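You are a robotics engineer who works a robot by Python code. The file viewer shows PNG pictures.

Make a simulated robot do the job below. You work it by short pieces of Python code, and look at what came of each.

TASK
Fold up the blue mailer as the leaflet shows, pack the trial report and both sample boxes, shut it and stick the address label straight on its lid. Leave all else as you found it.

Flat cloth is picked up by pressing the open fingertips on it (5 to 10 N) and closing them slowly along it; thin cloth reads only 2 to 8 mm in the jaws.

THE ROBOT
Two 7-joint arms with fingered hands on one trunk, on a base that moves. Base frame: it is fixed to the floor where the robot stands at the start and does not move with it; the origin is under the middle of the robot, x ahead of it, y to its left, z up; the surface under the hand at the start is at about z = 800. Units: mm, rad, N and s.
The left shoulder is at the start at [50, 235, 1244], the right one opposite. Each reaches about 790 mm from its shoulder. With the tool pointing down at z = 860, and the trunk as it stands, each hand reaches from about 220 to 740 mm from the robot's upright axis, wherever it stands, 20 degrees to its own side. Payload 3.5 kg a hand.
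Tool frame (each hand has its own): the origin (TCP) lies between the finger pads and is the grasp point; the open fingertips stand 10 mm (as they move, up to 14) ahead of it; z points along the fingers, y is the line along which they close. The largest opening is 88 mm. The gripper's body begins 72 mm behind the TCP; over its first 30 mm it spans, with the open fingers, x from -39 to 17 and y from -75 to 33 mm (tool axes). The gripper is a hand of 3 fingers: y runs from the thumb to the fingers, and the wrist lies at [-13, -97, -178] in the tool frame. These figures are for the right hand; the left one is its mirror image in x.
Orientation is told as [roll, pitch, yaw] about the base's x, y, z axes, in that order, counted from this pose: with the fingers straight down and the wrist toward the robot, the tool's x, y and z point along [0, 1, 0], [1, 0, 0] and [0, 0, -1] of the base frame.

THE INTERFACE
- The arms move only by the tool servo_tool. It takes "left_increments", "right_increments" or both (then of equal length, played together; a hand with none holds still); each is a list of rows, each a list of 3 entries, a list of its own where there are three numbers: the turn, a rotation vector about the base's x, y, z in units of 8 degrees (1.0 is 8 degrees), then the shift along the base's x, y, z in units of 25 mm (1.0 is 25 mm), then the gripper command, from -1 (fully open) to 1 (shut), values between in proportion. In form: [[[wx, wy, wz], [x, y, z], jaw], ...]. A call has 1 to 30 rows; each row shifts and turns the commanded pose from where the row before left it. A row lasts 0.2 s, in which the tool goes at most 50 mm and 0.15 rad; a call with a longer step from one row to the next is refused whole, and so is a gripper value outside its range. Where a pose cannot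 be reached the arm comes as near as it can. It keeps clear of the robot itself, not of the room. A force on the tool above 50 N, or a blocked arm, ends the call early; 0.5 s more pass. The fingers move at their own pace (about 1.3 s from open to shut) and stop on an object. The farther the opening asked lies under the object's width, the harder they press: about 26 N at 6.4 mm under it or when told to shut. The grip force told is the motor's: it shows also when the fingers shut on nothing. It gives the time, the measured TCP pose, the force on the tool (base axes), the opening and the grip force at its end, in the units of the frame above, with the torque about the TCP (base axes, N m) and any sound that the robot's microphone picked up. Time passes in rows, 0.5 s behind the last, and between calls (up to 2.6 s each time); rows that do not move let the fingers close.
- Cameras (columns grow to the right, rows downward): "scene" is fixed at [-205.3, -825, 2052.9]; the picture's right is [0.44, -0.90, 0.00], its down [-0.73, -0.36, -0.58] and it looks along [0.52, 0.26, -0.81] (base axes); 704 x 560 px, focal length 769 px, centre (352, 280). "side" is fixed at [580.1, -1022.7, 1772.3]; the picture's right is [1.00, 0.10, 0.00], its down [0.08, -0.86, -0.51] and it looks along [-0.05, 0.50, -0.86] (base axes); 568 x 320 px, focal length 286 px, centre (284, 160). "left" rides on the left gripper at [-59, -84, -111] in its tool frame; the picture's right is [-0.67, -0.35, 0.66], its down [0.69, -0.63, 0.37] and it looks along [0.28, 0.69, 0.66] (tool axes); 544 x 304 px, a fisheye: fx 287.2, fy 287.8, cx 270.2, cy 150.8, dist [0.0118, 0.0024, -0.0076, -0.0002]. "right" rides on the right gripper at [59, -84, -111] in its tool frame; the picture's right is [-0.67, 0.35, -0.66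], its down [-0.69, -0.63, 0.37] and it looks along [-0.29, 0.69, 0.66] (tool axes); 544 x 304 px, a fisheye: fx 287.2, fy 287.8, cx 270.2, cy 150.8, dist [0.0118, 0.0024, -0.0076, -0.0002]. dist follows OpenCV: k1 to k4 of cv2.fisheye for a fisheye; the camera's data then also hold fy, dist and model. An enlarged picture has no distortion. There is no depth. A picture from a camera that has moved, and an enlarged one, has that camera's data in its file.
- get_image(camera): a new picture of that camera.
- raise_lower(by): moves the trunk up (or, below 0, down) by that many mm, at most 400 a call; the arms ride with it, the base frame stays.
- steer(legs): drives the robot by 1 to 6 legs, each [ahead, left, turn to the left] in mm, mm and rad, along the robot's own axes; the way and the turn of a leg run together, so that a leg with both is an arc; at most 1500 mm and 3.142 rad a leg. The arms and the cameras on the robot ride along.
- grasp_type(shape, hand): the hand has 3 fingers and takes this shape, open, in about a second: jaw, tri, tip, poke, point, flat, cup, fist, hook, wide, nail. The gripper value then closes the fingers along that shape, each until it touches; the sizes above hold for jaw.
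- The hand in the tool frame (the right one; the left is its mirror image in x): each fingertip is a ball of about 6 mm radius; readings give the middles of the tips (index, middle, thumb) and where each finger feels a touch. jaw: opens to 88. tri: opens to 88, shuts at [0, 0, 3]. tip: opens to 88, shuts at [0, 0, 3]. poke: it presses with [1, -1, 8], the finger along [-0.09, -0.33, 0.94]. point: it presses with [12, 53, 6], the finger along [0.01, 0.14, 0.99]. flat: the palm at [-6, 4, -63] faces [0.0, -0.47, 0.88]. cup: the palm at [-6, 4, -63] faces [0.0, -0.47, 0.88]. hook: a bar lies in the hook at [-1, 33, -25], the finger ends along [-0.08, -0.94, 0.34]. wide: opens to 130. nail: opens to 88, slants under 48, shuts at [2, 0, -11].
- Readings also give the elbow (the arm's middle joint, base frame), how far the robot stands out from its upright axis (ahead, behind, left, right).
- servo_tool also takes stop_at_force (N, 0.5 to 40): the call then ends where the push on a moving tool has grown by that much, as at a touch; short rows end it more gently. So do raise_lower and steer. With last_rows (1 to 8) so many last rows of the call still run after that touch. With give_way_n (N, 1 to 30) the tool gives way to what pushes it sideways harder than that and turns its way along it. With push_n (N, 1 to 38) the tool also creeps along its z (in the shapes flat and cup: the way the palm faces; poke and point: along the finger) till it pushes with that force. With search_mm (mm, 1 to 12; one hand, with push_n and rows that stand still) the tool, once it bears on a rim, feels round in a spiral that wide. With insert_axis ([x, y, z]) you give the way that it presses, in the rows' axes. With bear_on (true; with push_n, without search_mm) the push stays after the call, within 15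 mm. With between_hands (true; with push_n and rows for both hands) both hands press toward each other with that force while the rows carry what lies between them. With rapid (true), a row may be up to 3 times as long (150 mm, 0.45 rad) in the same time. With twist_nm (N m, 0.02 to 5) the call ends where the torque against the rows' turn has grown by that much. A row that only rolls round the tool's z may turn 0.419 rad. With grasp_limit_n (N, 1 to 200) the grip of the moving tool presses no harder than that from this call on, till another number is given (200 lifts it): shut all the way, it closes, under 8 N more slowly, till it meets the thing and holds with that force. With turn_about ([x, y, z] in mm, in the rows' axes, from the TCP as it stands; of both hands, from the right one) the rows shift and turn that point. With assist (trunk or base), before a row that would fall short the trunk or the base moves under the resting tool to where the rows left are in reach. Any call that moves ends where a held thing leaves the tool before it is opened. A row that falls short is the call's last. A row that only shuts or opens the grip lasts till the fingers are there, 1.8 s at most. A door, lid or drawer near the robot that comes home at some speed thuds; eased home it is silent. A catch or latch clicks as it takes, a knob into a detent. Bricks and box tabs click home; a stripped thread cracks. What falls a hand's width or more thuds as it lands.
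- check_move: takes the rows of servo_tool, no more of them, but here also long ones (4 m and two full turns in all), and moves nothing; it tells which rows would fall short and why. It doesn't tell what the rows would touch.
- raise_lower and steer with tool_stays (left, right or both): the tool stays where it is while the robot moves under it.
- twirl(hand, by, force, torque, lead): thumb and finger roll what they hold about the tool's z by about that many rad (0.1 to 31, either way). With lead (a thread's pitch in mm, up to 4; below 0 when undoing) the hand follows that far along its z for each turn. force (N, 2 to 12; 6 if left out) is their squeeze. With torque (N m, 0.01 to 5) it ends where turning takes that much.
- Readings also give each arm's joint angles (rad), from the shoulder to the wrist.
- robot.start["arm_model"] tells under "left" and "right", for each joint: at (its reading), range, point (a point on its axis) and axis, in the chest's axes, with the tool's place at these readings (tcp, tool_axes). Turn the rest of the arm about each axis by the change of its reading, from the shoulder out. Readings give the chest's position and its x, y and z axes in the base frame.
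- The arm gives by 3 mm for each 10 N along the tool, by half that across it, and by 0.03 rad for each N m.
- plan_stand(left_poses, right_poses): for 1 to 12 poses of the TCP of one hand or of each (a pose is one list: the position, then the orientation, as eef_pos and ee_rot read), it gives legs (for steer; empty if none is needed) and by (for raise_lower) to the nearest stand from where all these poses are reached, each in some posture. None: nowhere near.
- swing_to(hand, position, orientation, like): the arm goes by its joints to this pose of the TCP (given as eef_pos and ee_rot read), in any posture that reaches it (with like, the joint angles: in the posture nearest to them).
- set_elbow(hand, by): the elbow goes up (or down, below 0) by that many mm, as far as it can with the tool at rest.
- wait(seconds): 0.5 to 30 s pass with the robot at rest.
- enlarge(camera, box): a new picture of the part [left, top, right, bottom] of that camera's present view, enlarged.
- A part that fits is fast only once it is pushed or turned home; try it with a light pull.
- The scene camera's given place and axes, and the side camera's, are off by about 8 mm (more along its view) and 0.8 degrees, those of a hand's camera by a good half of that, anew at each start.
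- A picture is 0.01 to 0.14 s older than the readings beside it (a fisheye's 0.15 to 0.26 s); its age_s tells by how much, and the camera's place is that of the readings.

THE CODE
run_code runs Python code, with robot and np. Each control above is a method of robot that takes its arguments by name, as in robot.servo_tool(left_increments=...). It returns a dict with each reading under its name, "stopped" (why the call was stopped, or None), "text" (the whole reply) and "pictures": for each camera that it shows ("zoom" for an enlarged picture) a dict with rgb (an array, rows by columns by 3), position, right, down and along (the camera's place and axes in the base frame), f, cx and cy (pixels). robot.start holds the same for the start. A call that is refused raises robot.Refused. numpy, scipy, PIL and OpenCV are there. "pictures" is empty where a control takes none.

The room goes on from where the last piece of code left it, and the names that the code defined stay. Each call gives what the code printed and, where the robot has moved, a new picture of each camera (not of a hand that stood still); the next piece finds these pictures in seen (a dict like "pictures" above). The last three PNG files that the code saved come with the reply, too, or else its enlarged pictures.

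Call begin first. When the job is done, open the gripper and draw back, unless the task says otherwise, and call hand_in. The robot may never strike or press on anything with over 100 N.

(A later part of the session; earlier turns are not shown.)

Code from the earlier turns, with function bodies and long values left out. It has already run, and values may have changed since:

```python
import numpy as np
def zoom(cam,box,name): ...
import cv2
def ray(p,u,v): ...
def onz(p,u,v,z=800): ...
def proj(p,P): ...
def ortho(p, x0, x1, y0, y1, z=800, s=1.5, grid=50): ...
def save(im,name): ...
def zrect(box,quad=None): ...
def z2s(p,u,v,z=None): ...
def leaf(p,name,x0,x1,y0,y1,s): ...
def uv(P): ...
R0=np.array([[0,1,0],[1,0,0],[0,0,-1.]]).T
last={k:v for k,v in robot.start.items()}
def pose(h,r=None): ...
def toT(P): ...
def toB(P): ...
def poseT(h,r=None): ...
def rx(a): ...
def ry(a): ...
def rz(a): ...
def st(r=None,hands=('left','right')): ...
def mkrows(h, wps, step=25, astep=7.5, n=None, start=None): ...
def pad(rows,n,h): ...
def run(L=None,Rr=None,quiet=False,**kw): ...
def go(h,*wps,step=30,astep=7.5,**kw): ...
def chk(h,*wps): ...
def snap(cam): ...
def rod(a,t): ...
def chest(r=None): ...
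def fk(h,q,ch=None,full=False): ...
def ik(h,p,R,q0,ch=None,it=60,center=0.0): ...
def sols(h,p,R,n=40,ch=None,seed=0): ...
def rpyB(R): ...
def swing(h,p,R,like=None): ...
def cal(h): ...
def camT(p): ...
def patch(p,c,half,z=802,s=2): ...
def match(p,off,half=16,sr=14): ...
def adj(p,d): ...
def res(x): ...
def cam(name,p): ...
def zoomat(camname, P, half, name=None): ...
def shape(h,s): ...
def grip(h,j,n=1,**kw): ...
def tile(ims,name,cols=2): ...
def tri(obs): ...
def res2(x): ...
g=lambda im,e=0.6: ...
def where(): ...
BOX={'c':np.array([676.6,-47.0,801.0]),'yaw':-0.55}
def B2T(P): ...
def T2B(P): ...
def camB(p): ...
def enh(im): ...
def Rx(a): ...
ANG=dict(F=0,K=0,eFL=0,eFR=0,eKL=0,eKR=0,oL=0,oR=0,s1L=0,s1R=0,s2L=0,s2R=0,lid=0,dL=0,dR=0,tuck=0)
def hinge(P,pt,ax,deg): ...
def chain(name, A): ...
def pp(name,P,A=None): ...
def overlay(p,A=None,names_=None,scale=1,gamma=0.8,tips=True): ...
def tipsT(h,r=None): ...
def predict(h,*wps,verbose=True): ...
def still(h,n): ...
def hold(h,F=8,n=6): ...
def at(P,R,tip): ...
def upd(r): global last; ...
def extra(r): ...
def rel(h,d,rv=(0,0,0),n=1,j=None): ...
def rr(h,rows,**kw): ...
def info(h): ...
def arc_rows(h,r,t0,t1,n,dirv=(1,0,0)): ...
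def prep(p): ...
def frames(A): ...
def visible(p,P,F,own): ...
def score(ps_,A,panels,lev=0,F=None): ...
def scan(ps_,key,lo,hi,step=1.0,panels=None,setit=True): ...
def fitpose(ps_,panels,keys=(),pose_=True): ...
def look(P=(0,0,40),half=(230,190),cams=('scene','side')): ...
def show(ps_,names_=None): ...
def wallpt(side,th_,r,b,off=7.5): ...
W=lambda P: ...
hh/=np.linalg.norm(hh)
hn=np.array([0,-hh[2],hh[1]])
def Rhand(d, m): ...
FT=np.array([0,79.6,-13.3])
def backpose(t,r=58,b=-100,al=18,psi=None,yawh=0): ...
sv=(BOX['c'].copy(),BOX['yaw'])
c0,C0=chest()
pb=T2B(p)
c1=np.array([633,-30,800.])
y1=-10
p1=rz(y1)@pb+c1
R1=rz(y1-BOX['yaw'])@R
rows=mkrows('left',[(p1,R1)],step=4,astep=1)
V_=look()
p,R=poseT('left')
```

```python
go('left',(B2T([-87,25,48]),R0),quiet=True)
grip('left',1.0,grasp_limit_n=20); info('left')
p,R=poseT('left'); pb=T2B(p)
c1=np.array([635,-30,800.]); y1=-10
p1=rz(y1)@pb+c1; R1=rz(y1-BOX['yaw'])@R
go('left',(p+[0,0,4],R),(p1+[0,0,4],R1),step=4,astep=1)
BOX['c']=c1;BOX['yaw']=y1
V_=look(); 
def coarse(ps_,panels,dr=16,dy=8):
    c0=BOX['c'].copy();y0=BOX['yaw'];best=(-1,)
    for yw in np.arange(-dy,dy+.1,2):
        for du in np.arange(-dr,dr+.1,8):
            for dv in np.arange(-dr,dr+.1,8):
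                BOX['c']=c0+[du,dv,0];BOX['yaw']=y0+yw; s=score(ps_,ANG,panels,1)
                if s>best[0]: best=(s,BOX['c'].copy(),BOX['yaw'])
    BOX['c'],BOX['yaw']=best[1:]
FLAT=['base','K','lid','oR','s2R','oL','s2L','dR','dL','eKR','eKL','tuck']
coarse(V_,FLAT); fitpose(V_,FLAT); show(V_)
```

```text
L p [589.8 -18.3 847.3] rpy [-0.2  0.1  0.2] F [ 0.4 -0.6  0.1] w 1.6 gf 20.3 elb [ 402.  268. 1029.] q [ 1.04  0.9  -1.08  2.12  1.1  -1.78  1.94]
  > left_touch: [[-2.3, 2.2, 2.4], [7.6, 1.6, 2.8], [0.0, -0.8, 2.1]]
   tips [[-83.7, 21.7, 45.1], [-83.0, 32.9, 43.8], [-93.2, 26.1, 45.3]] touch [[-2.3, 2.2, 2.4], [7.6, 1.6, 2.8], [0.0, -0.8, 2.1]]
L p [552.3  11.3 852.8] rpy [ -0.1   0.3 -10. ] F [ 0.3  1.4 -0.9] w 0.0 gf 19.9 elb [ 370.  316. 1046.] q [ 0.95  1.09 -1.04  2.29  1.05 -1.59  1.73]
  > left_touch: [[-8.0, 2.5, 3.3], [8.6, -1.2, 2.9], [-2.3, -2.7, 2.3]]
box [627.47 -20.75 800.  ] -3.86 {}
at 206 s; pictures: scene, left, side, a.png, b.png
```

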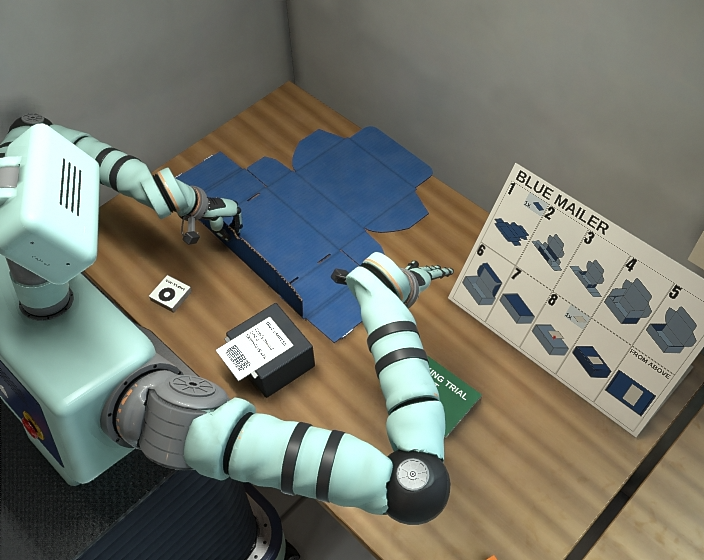

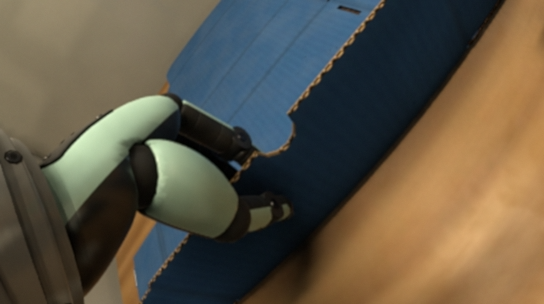

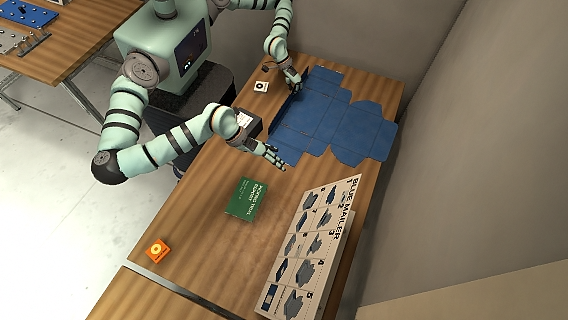

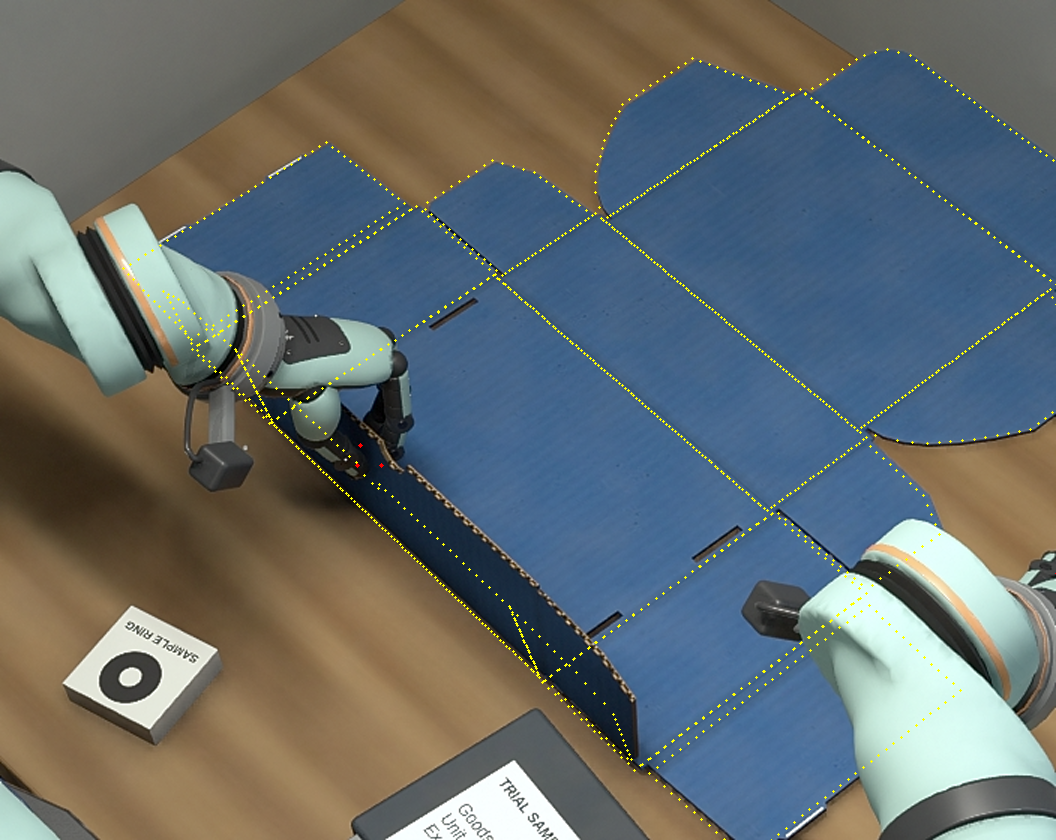

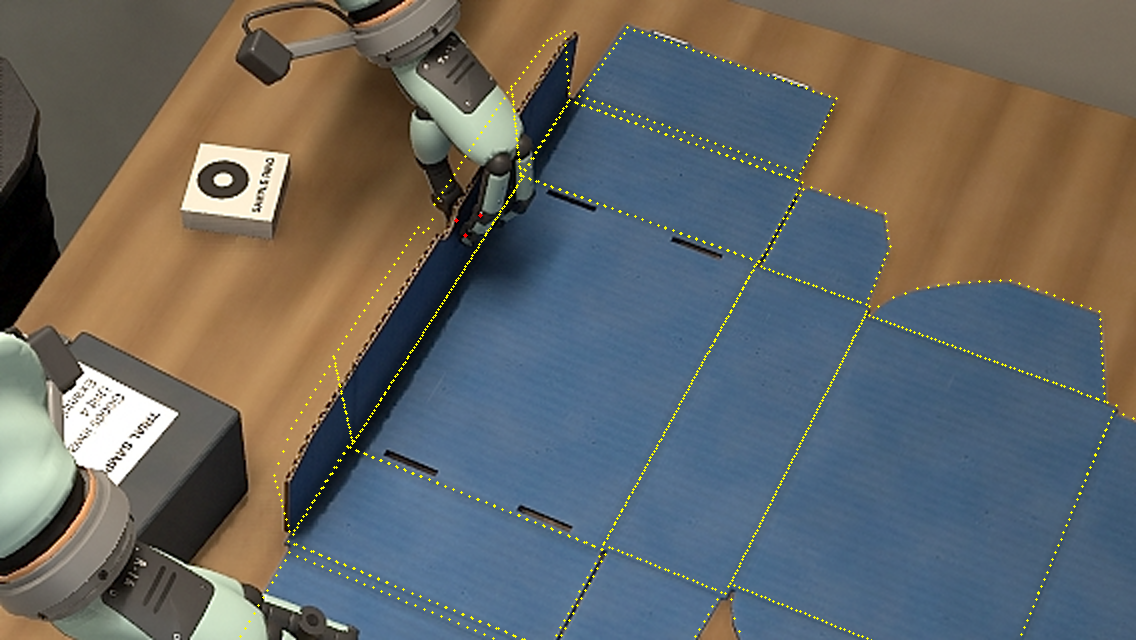

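```python
r=upd(robot.set_elbow(hand='left',by=-60)); st(r,['left']); extra(r)
p,R=poseT('left')
R1=rz(-8)@R
o=predict('left',(p+[0,0,100],R1))
print(max(a[1][1] for a in o))
```

```text
L p [552.4  11.6 852.6] rpy [  0.1   0.4 -10. ] F [-0.1  0.6  0.1] w 0.0 gf 19.7 elb [343. 302. 988.] q [ 0.72  0.94 -0.77  2.28  1.08 -1.76  1.59]
  > left_touch: [[-9.6, 1.2, 3.1], [9.3, 0.3, 2.9], [-2.2, -2.1, 2.0]]
left err 0.000 elbow [ 376.  313. 1050.] wrist [ 465.   53. 1133.] q [ 0.93  1.06 -0.63  2.35  1.49 -1.84  1.54]
313.14959130117603
at 207 s; pictures: scene, side
```

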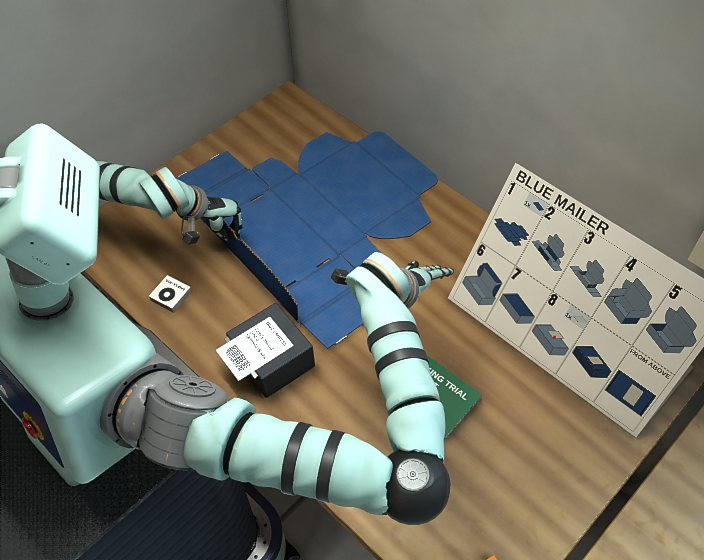

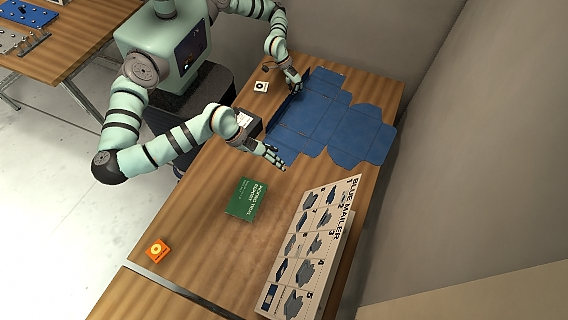

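```python
r=upd(robot.steer(legs=[[0,-45,0]],tool_stays='both')); st(r); extra(r); where()
V_=look(); ANG['F']=90; coarse(V_,FLAT,8,6); fitpose(V_,FLAT)
p,R=poseT('left')
o=predict('left',(p+[0,0,100],R))
P,R=backpose(22,psi=35)
for s in sols('right',P,R,20)[:4]: print(round(s[0],2),np.round(s[1],2),np.round(s[2][3]),np.round(s[2][5]))
Pq=P+rz(BOX['yaw'])@[0,-115,12]
wp=[(np.array([620,-300,990.]),Rhand([0.5,0.5,-0.5],[-0.5,0.5,0])),(Pq+[-20,0,110],R),(Pq,R),(P,R)]
o=predict('right',*wp)
```

```text
L p [552.2  11.  852.8] rpy [  0.    0.2 -10. ] F [ 0.1 -0.7 -0.3] w 0.3 gf 20.3 elb [ 314.  289. 1006.] q [ 0.63  1.09 -0.69  2.29  1.08 -1.59  1.47]
R p [ 598.6 -421.1  980.6] rpy [0.2 0.1 0.3] F [ 0.5  0.3 -0.1] w 0.4 gf 0.1 elb [ 349. -681. 1130.] q [ 1.14  1.31 -0.81  2.21  1.52 -1.68  1.66]
  > left_touch: [[-6.3, 1.6, 2.8], [10.2, 1.3, 2.6], [-1.5, -1.4, 2.0]]
robot [ 113.5 -191.8] 0.0 chest [ 130. -192. 1136.]
box [624.44 -24.43 800.  ] -7.19 {}
left err 0.000 elbow [ 345.  297. 1070.] wrist [ 459.   41. 1132.] q [ 0.86  1.21 -0.59  2.38  1.48 -1.78  1.6 ]
0.29 [ 1.36 -0.03  1.99  0.33  0.38 -1.91  1.09] [ 457. -379. 1010.] [ 712. -372.  878.]
0.29 [ 1.32 -0.04  1.7   0.32  0.65 -1.91  1.14] [ 455. -380. 1005.] [ 712. -372.  878.]
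0.28 [ 1.15  0.11  0.03  0.31  2.15 -1.67  1.18] [ 450. -402.  990.] [ 712. -372.  878.]
0.11 [ 1.42  0.02  2.45  0.32 -0.09 -1.86  1.  ] [ 461. -383. 1017.] [ 712. -372.  878.]
right err 0.000 elbow [ 354. -660. 1039.] wrist [ 555. -461. 1093.] q [ 0.84  1.08 -0.58  1.96  1.73 -0.97  1.76]
right err 0.000 elbow [ 407. -576.  993.] wrist [ 679. -483. 1003.] q [ 0.94  0.72 -0.56  1.22  2.73 -1.39  1.52]
right err 0.001 elbow [ 424. -514.  971.] wrist [ 699. -483.  893.] q [ 0.98  0.5  -0.57  0.71  2.78 -1.61  1.26]
right err 0.000 elbow [ 452. -415.  992.] wrist [ 713. -369.  881.] q [ 1.17  0.21 -0.59  0.36  2.71 -1.53  1.11]
at 209 s; pictures: scene, side, 254_zoom.png, 255_zoom.png
```

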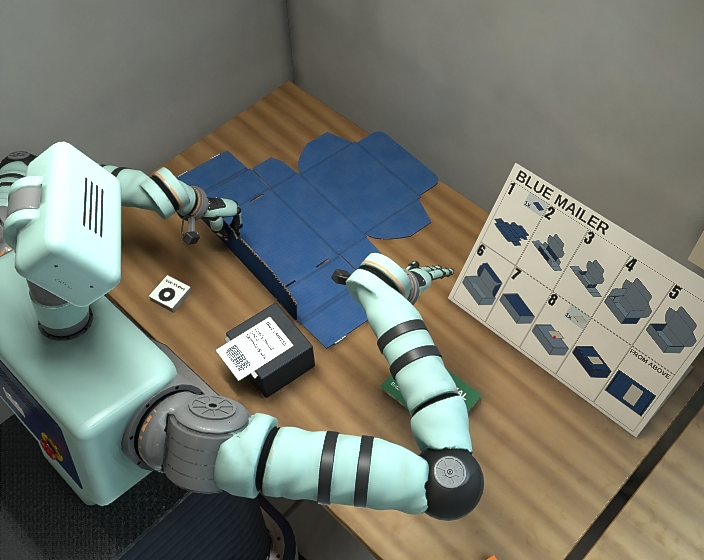

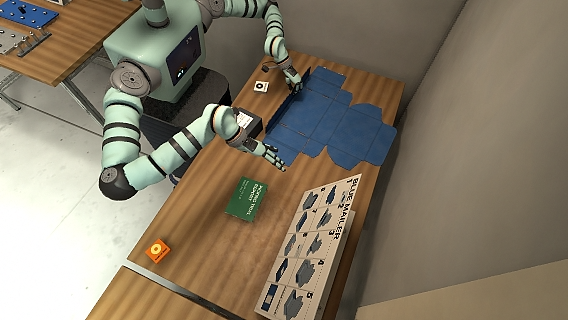

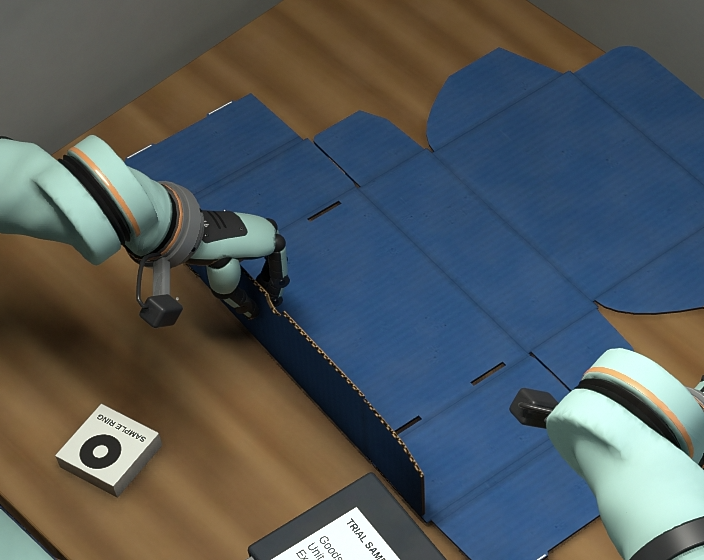

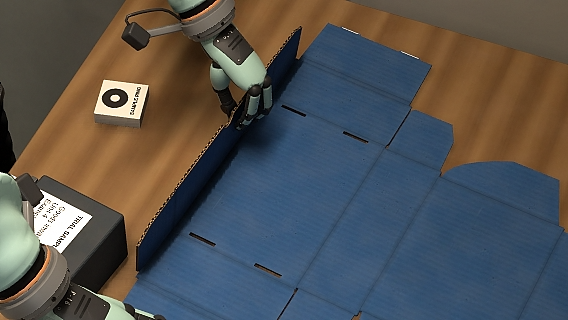

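```python
r=upd(robot.raise_lower(by=-45,tool_stays='both')); st(r); extra(r); where()
p,R=poseT('left'); HOME_L=(p.copy(),R.copy())
o=predict('left',(p+[0,0,95],R))
if max(a[1][1] for a in o)<312:
    go('left',(p+[0,0,95],R),step=10)
V_=look((60,0,40),(260,220)); save(V_[0]['rgb'],'a.png'); save(cv2.resize(V_[1]['rgb'],None,fx=2,fy=2),'b.png')
```

```text
L p [551.4  11.1 853.9] rpy [ -0.    0.2 -10. ] F [ 0.3 -0.1 -0.9] w 0.2 gf 20.1 elb [338. 297. 992.] q [ 0.74  1.18 -0.61  2.42  1.26 -1.71  1.58]
R p [ 598.3 -418.8  980.7] rpy [ 0.2 -0.1  0.2] F [ 0.7 -0.3 -0.5] w 0.4 gf 0.1 elb [ 366. -682. 1111.] q [ 1.28  1.4  -0.75  2.26  1.71 -1.76  1.71]
  > left_touch: [[-5.0, 2.3, 2.5], [9.8, 1.0, 3.2], [-0.4, -2.2, 1.4]]
robot [ 113.5 -191.6] 0.0 chest [ 148. -191. 1089.]
left err 0.000 elbow [ 364.  304. 1056.] wrist [ 459.   42. 1127.] q [ 1.01  1.3  -0.52  2.44  1.67 -1.85  1.68]
L p [552.2  10.7 946.8] rpy [  0.    0.2 -10. ] F [ 0.  0. -1.] w 0.4 gf 19.9 elb [ 360.  305. 1059.] q [ 1.02  1.31 -0.52  2.44  1.68 -1.84  1.68]
  > left_touch: [[-3.9, 2.1, 2.0], [10.2, 1.3, 1.9], [0.0, -2.0, 1.6]]
at 212 s; pictures: scene, left, side, a.png, b.png
```

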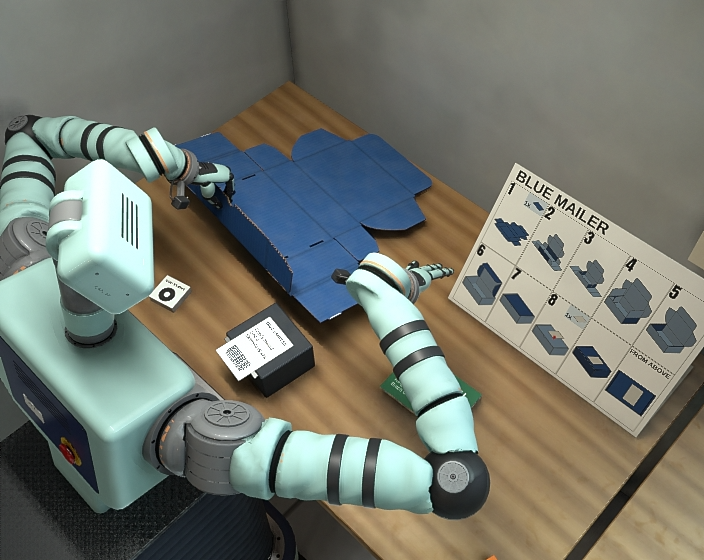

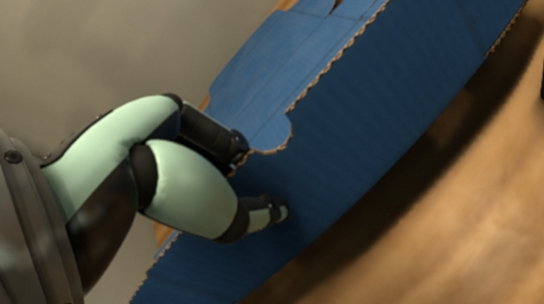

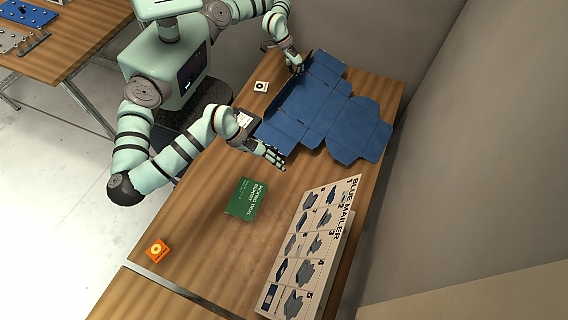

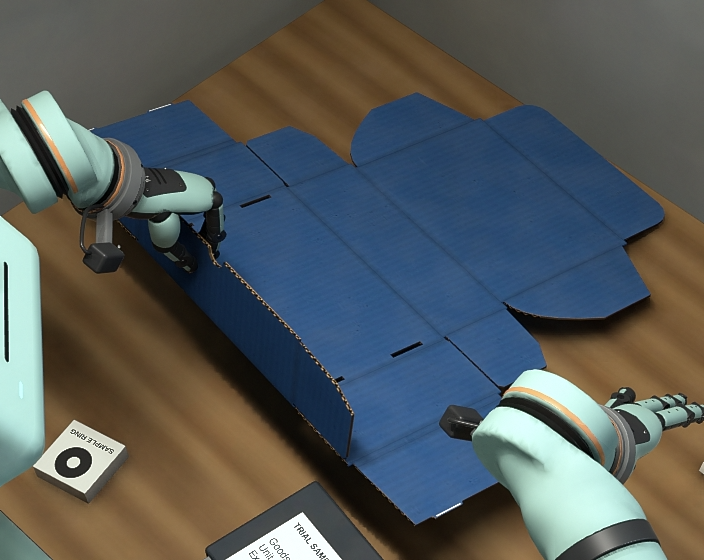

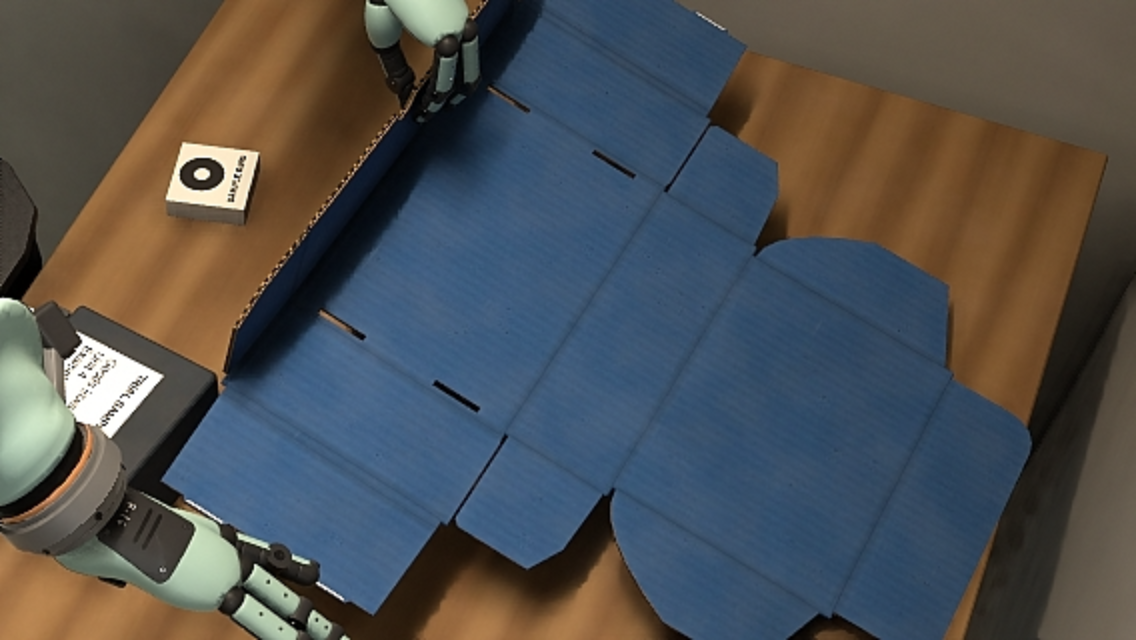

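```python
def tri2(a_,b_,V=None):
    V=V or V_
    P,e=tri([(V[0],a_),(V[1],(b_[0]/2-.25,b_[1]/2-.25))]); print(P,np.round(T2B(P),1),e); return P
tri2((446,338),(505,435)); tri2((505,302),(611,493)); tri2((537,334),(565,548)); tri2((415,524),(163,482)); tri2((349,462),(224,380)); tri2((624,241),(833,614)); tri2((286,187),(667,191)); tri2((356,167),(757,254));tri2((190,100),(746,45))
```

```text
[ 681.4 -155.5  865.1] [  72.9 -122.9   65.1] [0.5, 0.5]
[ 755.5 -158.2  848.7] [ 146.8 -116.3   48.7] [1.3, 1.3]
[ 743.3 -210.   855.2] [ 141.2 -169.2   55.2] [3.2, 3.2]
[ 511.7 -289.5  899.2] [ -78.7 -277.1   99.2] [0.6, 0.6]
[ 515.3 -210.4  904.5] [ -85.  -198.2  104.5] [0.0, 0.0]
[ 909.2 -168.7  813.6] [ 300.6 -107.5   13.6] [0.0, 0.0]
[711.7  86.2 860.2] [ 72.7 120.7  60.2] [0.5, 0.5]
[784.1  67.6 845.7] [146.9 111.3  45.7] [1.1, 1.1]
[722.4 235.7 868.5] [ 64.6 270.3  68.5] [0.9, 0.9]
at 212 s; pictures: none, as the robot has not moved
```

```python
def leafd(P):
    # distance in front of leaflet plane (only matters for v<-388+r)
    n=np.array([-265,0,151.]);n/=np.linalg.norm(n); return (np.asarray(P)-[757,0,800])@n
P,R=backpose(27,r=60,psi=35,al=17)
Pq=P+rz(BOX['yaw'])@[0,-115,14]
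Rm=Rhand([0.45,0.65,-0.6],[-0.85,0.5,0])
wp=[(at([690,-320,985],Rm,FT),Rm),(Pq+[-25,0,120],R),(Pq,R)]
o=predict('right',*wp,(P,R),*[backpose(t,r=60,psi=max(35,t),al=17+t*0.1) for t in (45,70,90,110,135)])
print('min leaflet dist wrist',min(leafd(a[2]) for a in o))
chk('right',*wp,(P,R))
```

```text
right err 0.000 elbow [ 378. -671. 1041.] wrist [ 582. -486. 1123.] q [ 1.03  1.22 -0.52  1.92  2.17 -1.18  1.57]
right err 0.000 elbow [ 418. -608.  969.] wrist [ 673. -485. 1016.] q [ 1.01  0.88 -0.55  1.46  2.76 -1.26  1.63]
right err 0.000 elbow [ 423. -562.  925.] wrist [ 698. -485.  896.] q [ 0.96  0.67 -0.58  1.09  2.78 -1.43  1.38]
right err 0.000 elbow [ 452. -485.  920.] wrist [ 713. -370.  882.] q [ 1.08  0.43 -0.66  0.95  2.63 -1.26  1.31]
right err 0.000 elbow [ 454. -501.  930.] wrist [ 707. -365.  916.] q [ 1.1   0.5  -0.69  1.09  2.52 -1.23  1.29]
right err 0.000 elbow [ 451. -515.  933.] wrist [ 693. -360.  942.] q [ 1.09  0.54 -0.69  1.23  2.39 -1.27  1.06]
right err 0.000 elbow [ 448. -524.  933.] wrist [ 678. -354.  958.] q [ 1.07  0.57 -0.68  1.35  2.28 -1.29  0.9 ]
right err 0.000 elbow [ 443. -531.  931.] wrist [ 661. -347.  967.] q [ 1.05  0.59 -0.69  1.45  2.16 -1.32  0.73]
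right err 0.000 elbow [ 438. -534.  924.] wrist [ 642. -337.  969.] q [ 1.02  0.59 -0.69  1.55  2.   -1.35  0.48]
min leaflet dist wrist 79.07721722247148
every row is in reach
right fingertips at the last pose, as now bent (base frame): [[682.0, -361.0, 824.0], [672.0, -351.0, 808.0], [684.0, -394.0, 854.0]]
at 212 s; pictures: scene, side
```

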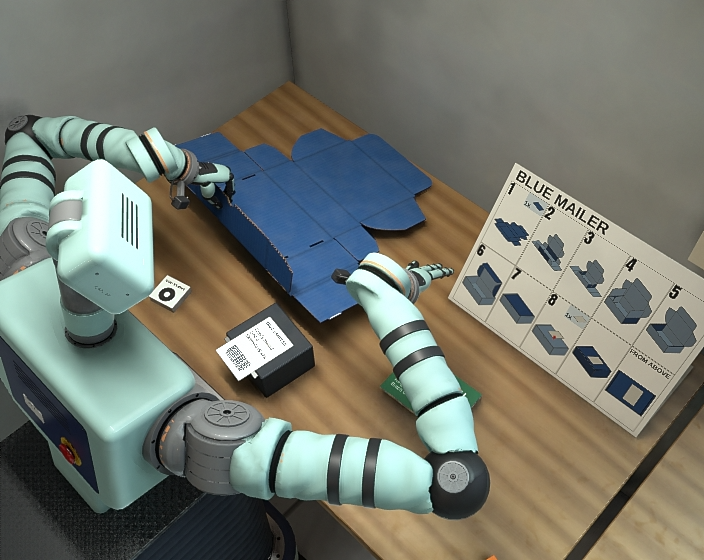

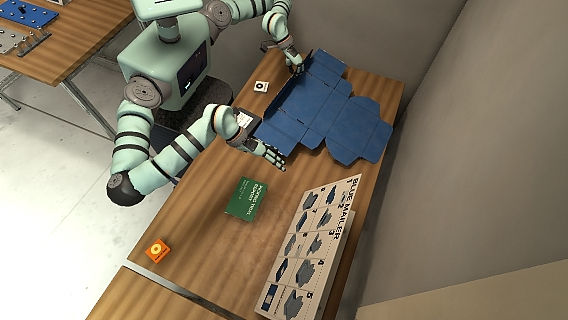

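```python
P=P+[0,0,5]; Pq=P+rz(BOX['yaw'])@[-12,-110,14]
go('right',wp[0],(Pq+[-20,0,120],R),step=25,astep=6); info('right')
go('right',(Pq+[0,0,20],R),step=12); info('right')
V_=look((120,-250,40),(200,220)); save(V_[0]['rgb'],'a.png'); save(cv2.resize(V_[1]['rgb'],None,fx=2,fy=2),'b.png')
```

```text
R p [ 660.3 -278.6 1025.2] rpy [124.3  46.9  48.2] F [ 0.1 -0.1  0.2] w 0.4 gf 0.0 elb [ 413. -603.  954.] q [ 0.96  0.82 -0.43  1.5   2.65 -1.31  1.74]
  > left_touch: [[-2.8, 1.8, 3.1], [9.6, 1.3, 1.6], [1.2, -2.7, 1.8]]
   tips [[116.1, -217.7, 162.4], [102.3, -212.5, 147.9], [131.6, -247.3, 194.2]] touch None
R p [ 682.  -278.   922.5] rpy [124.4  46.9  47.9] F [ 0.2 -0.2 -0.4] w 0.4 gf 0.0 elb [ 409. -563.  908.] q [ 0.89  0.64 -0.41  1.23  2.61 -1.45  1.55]
  > left_touch: [[-2.9, 2.2, 2.5], [10.1, 0.6, 2.8], [0.6, -1.6, 2.3]]
   tips [[137.7, -214.7, 59.7], [123.8, -209.5, 45.2], [153.0, -244.5, 91.4]] touch None
at 220 s; pictures: scene, right, side, a.png, b.png
```

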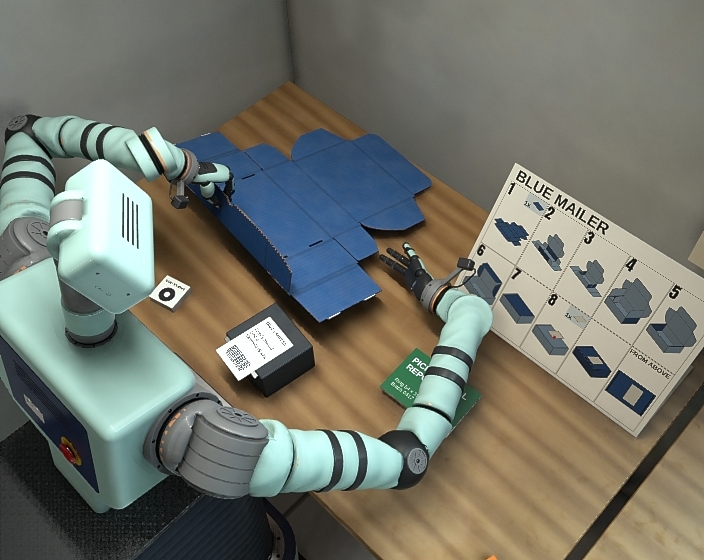

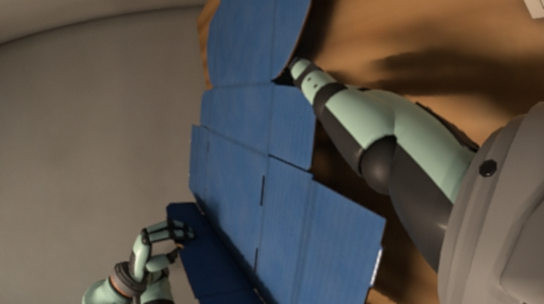

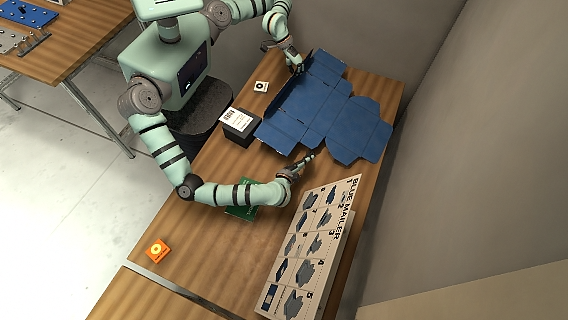

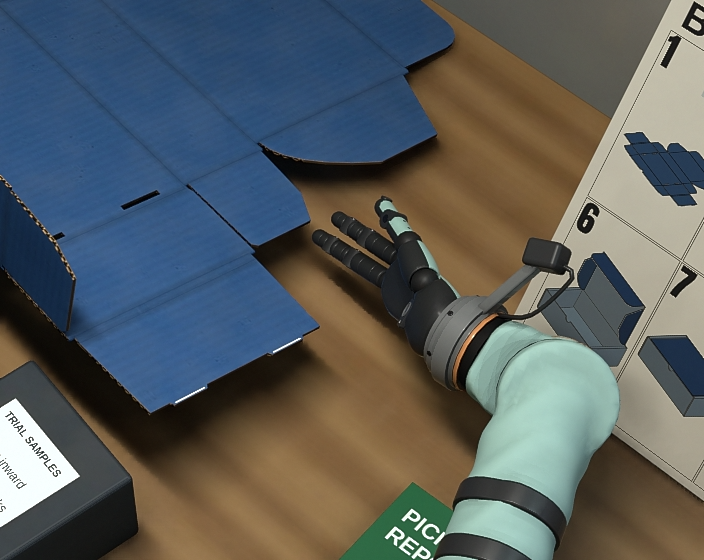

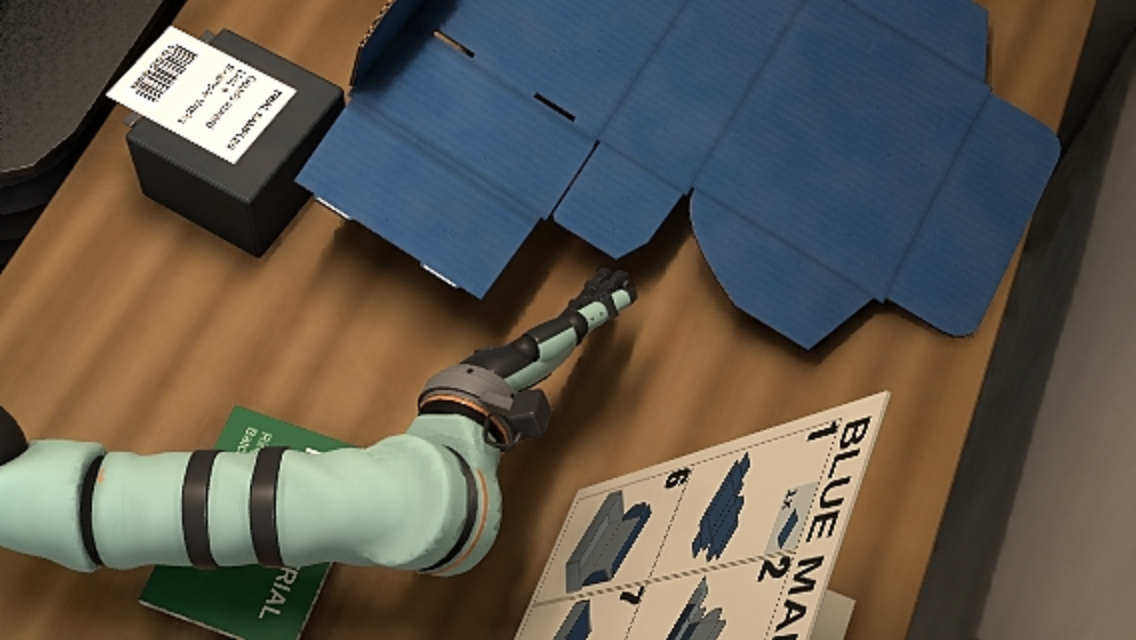

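```python
grip('right',1.0,quiet=True); upd(robot.wait(seconds=0.5)); print(last['right_fingertips'])
grip('right',-1.0,quiet=True); upd(robot.wait(seconds=0.5)); print(last['right_fingertips'])
ft=np.array(last['right_fingertips'])
for psi,al in ((10,15),(0,15),(-10,15)):
    P,R=backpose(27,r=60,psi=psi,al=al)
    print(psi,np.round(T2B(ft@R.T+P)),'cam',np.round(T2B(R@[59,-84,-111]+P)),'wrist',np.round(T2B(R@[-13,-97,-178]+P)))
    Pq=P+rz(BOX['yaw'])@[-12,-110,14]
    predict('right',(Pq,R),(P,R))
```

```text
[[9.1, 81.6, -21.7], [-9.3, 89.7, -16.9], [34.3, 47.7, -40.3]]
[[9.1, 81.6, -21.7], [-9.3, 89.7, -16.9], [34.3, 47.7, -40.3]]
10 [[ 148. -105.   17.]
 [ 130.  -98.    9.]
 [ 171. -139.   39.]] cam [ 189. -269.  113.] wrist [ 126. -336.   75.]
right err 0.000 elbow [ 406. -561.  903.] wrist [ 681. -479.  892.] q [ 0.87  0.64 -0.47  1.2   2.68 -1.32  1.83]
right err 0.000 elbow [ 442. -481.  905.] wrist [ 707. -371.  878.] q [ 1.03  0.39 -0.54  0.98  2.56 -1.2   1.74]
0 [[ 146. -106.   15.]
 [ 128.  -97.   11.]
 [ 172. -140.   33.]] cam [ 196. -272.  103.] wrist [ 124. -335.   77.]
right err 0.000 elbow [ 406. -566.  907.] wrist [ 680. -478.  894.] q [ 0.88  0.66 -0.5   1.21  2.69 -1.25  1.97]
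right err 0.000 elbow [ 443. -485.  907.] wrist [ 705. -370.  880.] q [ 1.03  0.41 -0.58  1.    2.57 -1.13  1.89]
-10 [[ 145. -106.   14.]
 [ 127.  -97.   13.]
 [ 171. -142.   27.]] cam [ 202. -275.   93.] wrist [ 123. -334.   79.]
right err 0.000 elbow [ 407. -570.  911.] wrist [ 679. -477.  896.] q [ 0.89  0.68 -0.54  1.23  2.7  -1.18  2.12]
right err 0.000 elbow [ 444. -489.  911.] wrist [ 704. -370.  882.] q [ 1.04  0.43 -0.62  1.01  2.59 -1.06  2.04]
at 226 s; pictures: scene, side
```

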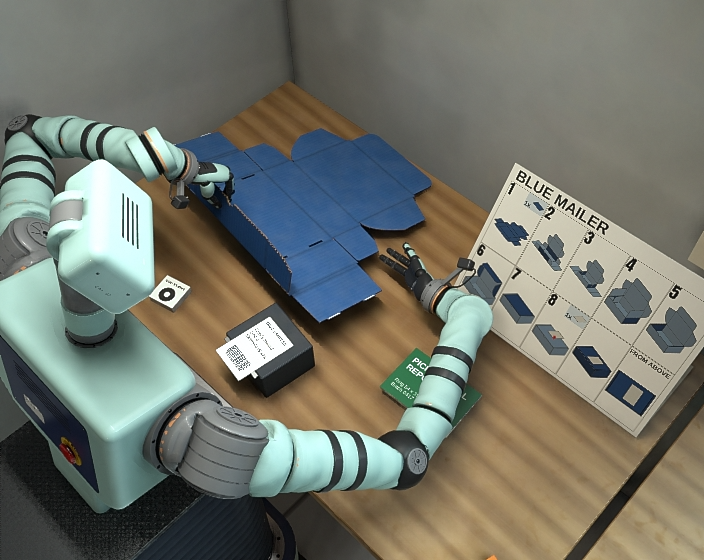

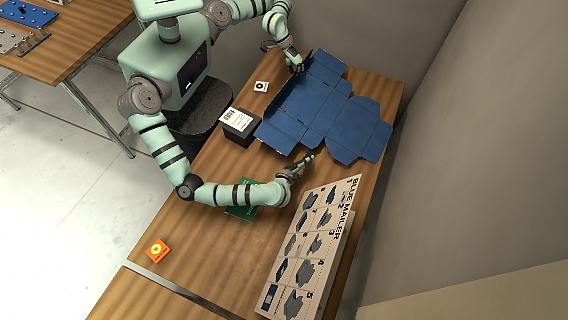

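```python
FT=(ft[0]+ft[1])/2
def fl(a,b,z,psi,al=15,yawh=0):
    Rb=rz(BOX['yaw'])
    R=Rhand(Rb@rz(-yawh)@[0,np.cos(np.radians(al)),-np.sin(np.radians(al))],Rb@[-np.sin(np.radians(psi)),0,np.cos(np.radians(psi))])
    return at(B2T([a,b,z]),R,FT),R
w=[fl(124,-205,22,15),fl(130,-160,15,-8)]
for a_ in w: print('cam leaflet',leafd(a_[1]@[59,-84,-111]+a_[0]),a_[1]@[59,-84,-111]+a_[0])
go('right',*w,step=6,astep=3); info('right')
go('right',fl(134,-100,14,-8),step=6,stop_at_force=5); info('right')
V_=look((120,-150,40),(200,170)); save(V_[0]['rgb'],'a.png'); save(cv2.resize(V_[1]['rgb'],None,fx=2,fy=2),'b.png')
```

```text
cam leaflet 72.03728620666405 [ 745.97 -414.37  926.14]
cam leaflet 31.419216627467613 [ 775.97 -378.85  896.75]
R p [ 738.4 -230.5  896.3] rpy [-166.6   55.6   92.1] F [-0.3  0.3  0.1] w 0.4 gf 0.0 elb [ 418. -521.  894.] q [ 0.92  0.5  -0.44  1.13  2.51 -1.21  2.12]
  > left_touch: [[-3.9, 1.4, 2.0], [10.1, 0.3, 2.0], [1.0, -1.8, 3.2]]
   tips [[138.3, -162.9, 15.9], [119.8, -153.8, 14.2], [164.5, -198.1, 30.3]] touch None
R p [ 753.1 -174.7  895.5] rpy [-165.1   55.7   92.9] F [-0.6  0.2 -0.9] w 0.4 gf 0.0 elb [ 436. -479.  898.] q [ 1.    0.38 -0.48  1.02  2.44 -1.13  2.1 ]
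  > left_touch: [[-4.2, 0.9, 2.5], [10.0, 0.2, 1.8], [1.0, -2.1, 2.5]]
   tips [[145.0, -106.1, 15.0], [126.5, -96.9, 13.5], [171.1, -141.3, 29.2]] touch None
at 233 s; pictures: scene, right, side, a.png, b.png
```

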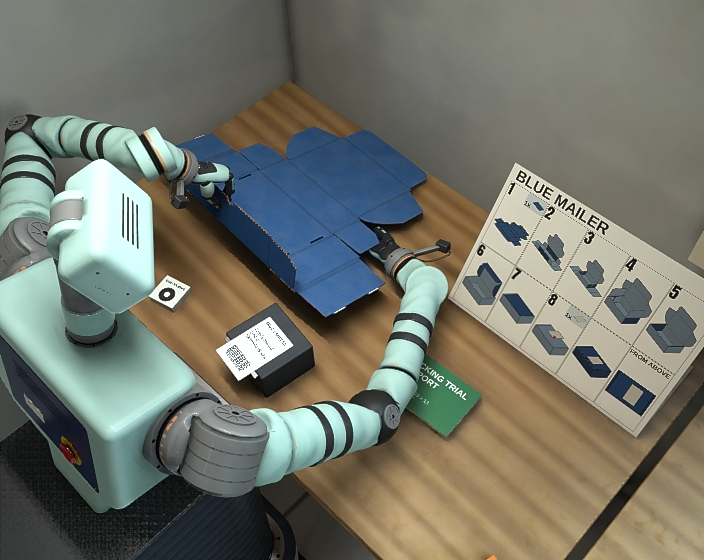

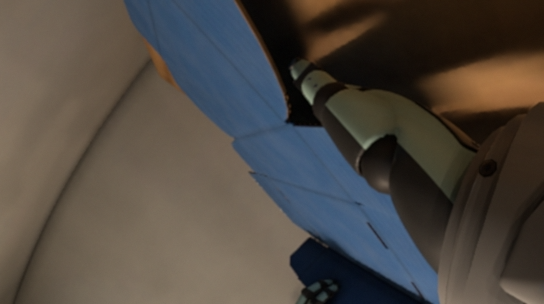

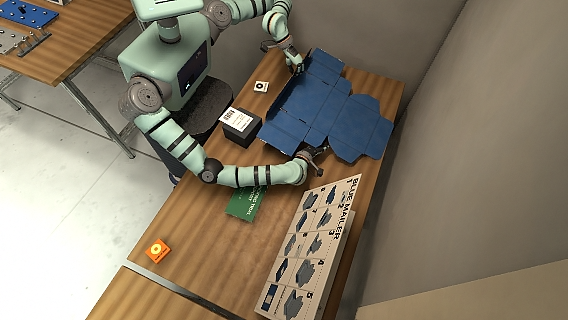

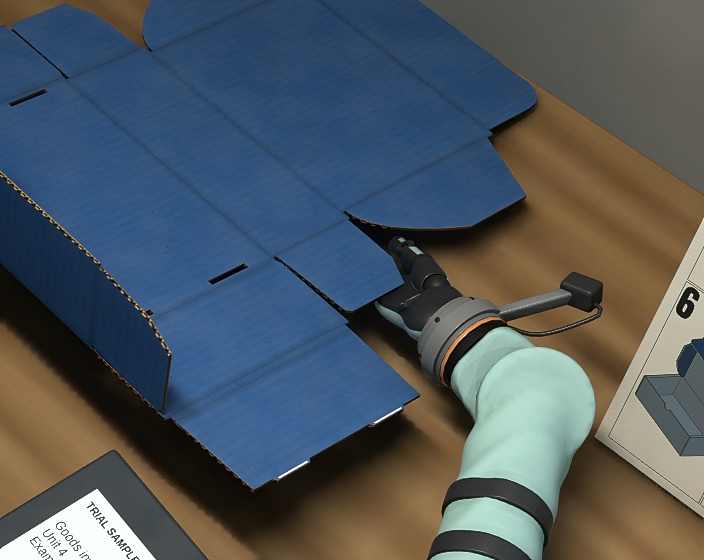

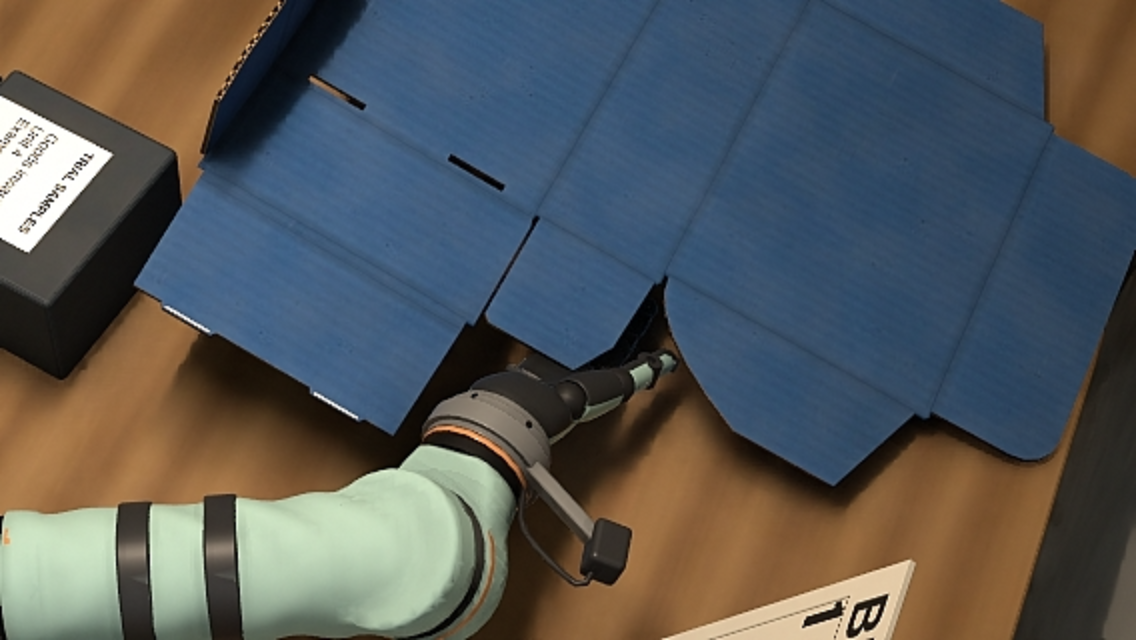

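```python
tri2((275,258),(538,216)); tri2((346,212),(665,278)); tri2((253,491),(135,286)); tri2((419,399),(392,435))
wl=[(HOME_L[0]+[2,0,-4.5],HOME_L[1])]
o=predict('left',*wl)
L=mkrows('left',wl,n=[14]); Rr_=mkrows('right',[fl(134,-97,26,5,11)],n=[14])
run(L=L,Rr=Rr_); info('right')
V_=look((40,-50,40),(240,200)); save(V_[0]['rgb'],'a.png'); save(cv2.resize(V_[1]['rgb'],None,fx=2,fy=2),'b.png')
```

```text
[ 688.7 -146.2  864.5] [  79.  -112.8   64.5] [0.6, 0.6]
[ 762.1 -146.3  849.2] [ 151.8 -103.7   49.2] [0.4, 0.4]
[ 524.2 -289.9  900.8] [ -66.2 -275.9  100.8] [0.1, 0.1]
[ 667.8 -301.7  864.6] [  77.7 -269.7   64.6] [0.9, 0.9]
left err 0.000 elbow [342. 301. 982.] wrist [ 460.   43. 1028.] q [ 0.74  1.17 -0.6   2.42  1.26 -1.72  1.58]
L p [552.7  10.2 848.1] rpy [ -0.1   0.3 -10.1] F [-0.7  0.7  1.3] w 0.7 gf 19.7 elb [340. 299. 990.] q [ 0.75  1.19 -0.62  2.41  1.26 -1.7   1.58]
R p [ 733.2 -172.7  904.8] rpy [171.5  52.4  77.1] F [ 0.3  0.3 -0.5] w 0.4 gf 0.1 elb [ 428. -477.  888.] q [ 0.98  0.33 -0.41  1.01  2.48 -1.24  1.86]
  > left_touch: [[-4.2, 0.9, 1.7], [10.0, 0.4, 1.9], [1.1, -3.3, 1.7]]
   tips [[141.9, -101.1, 27.9], [123.8, -92.7, 22.7], [165.1, -134.9, 46.0]] touch None
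at 236 s; pictures: scene, right, left, side, a.png, b.png
```

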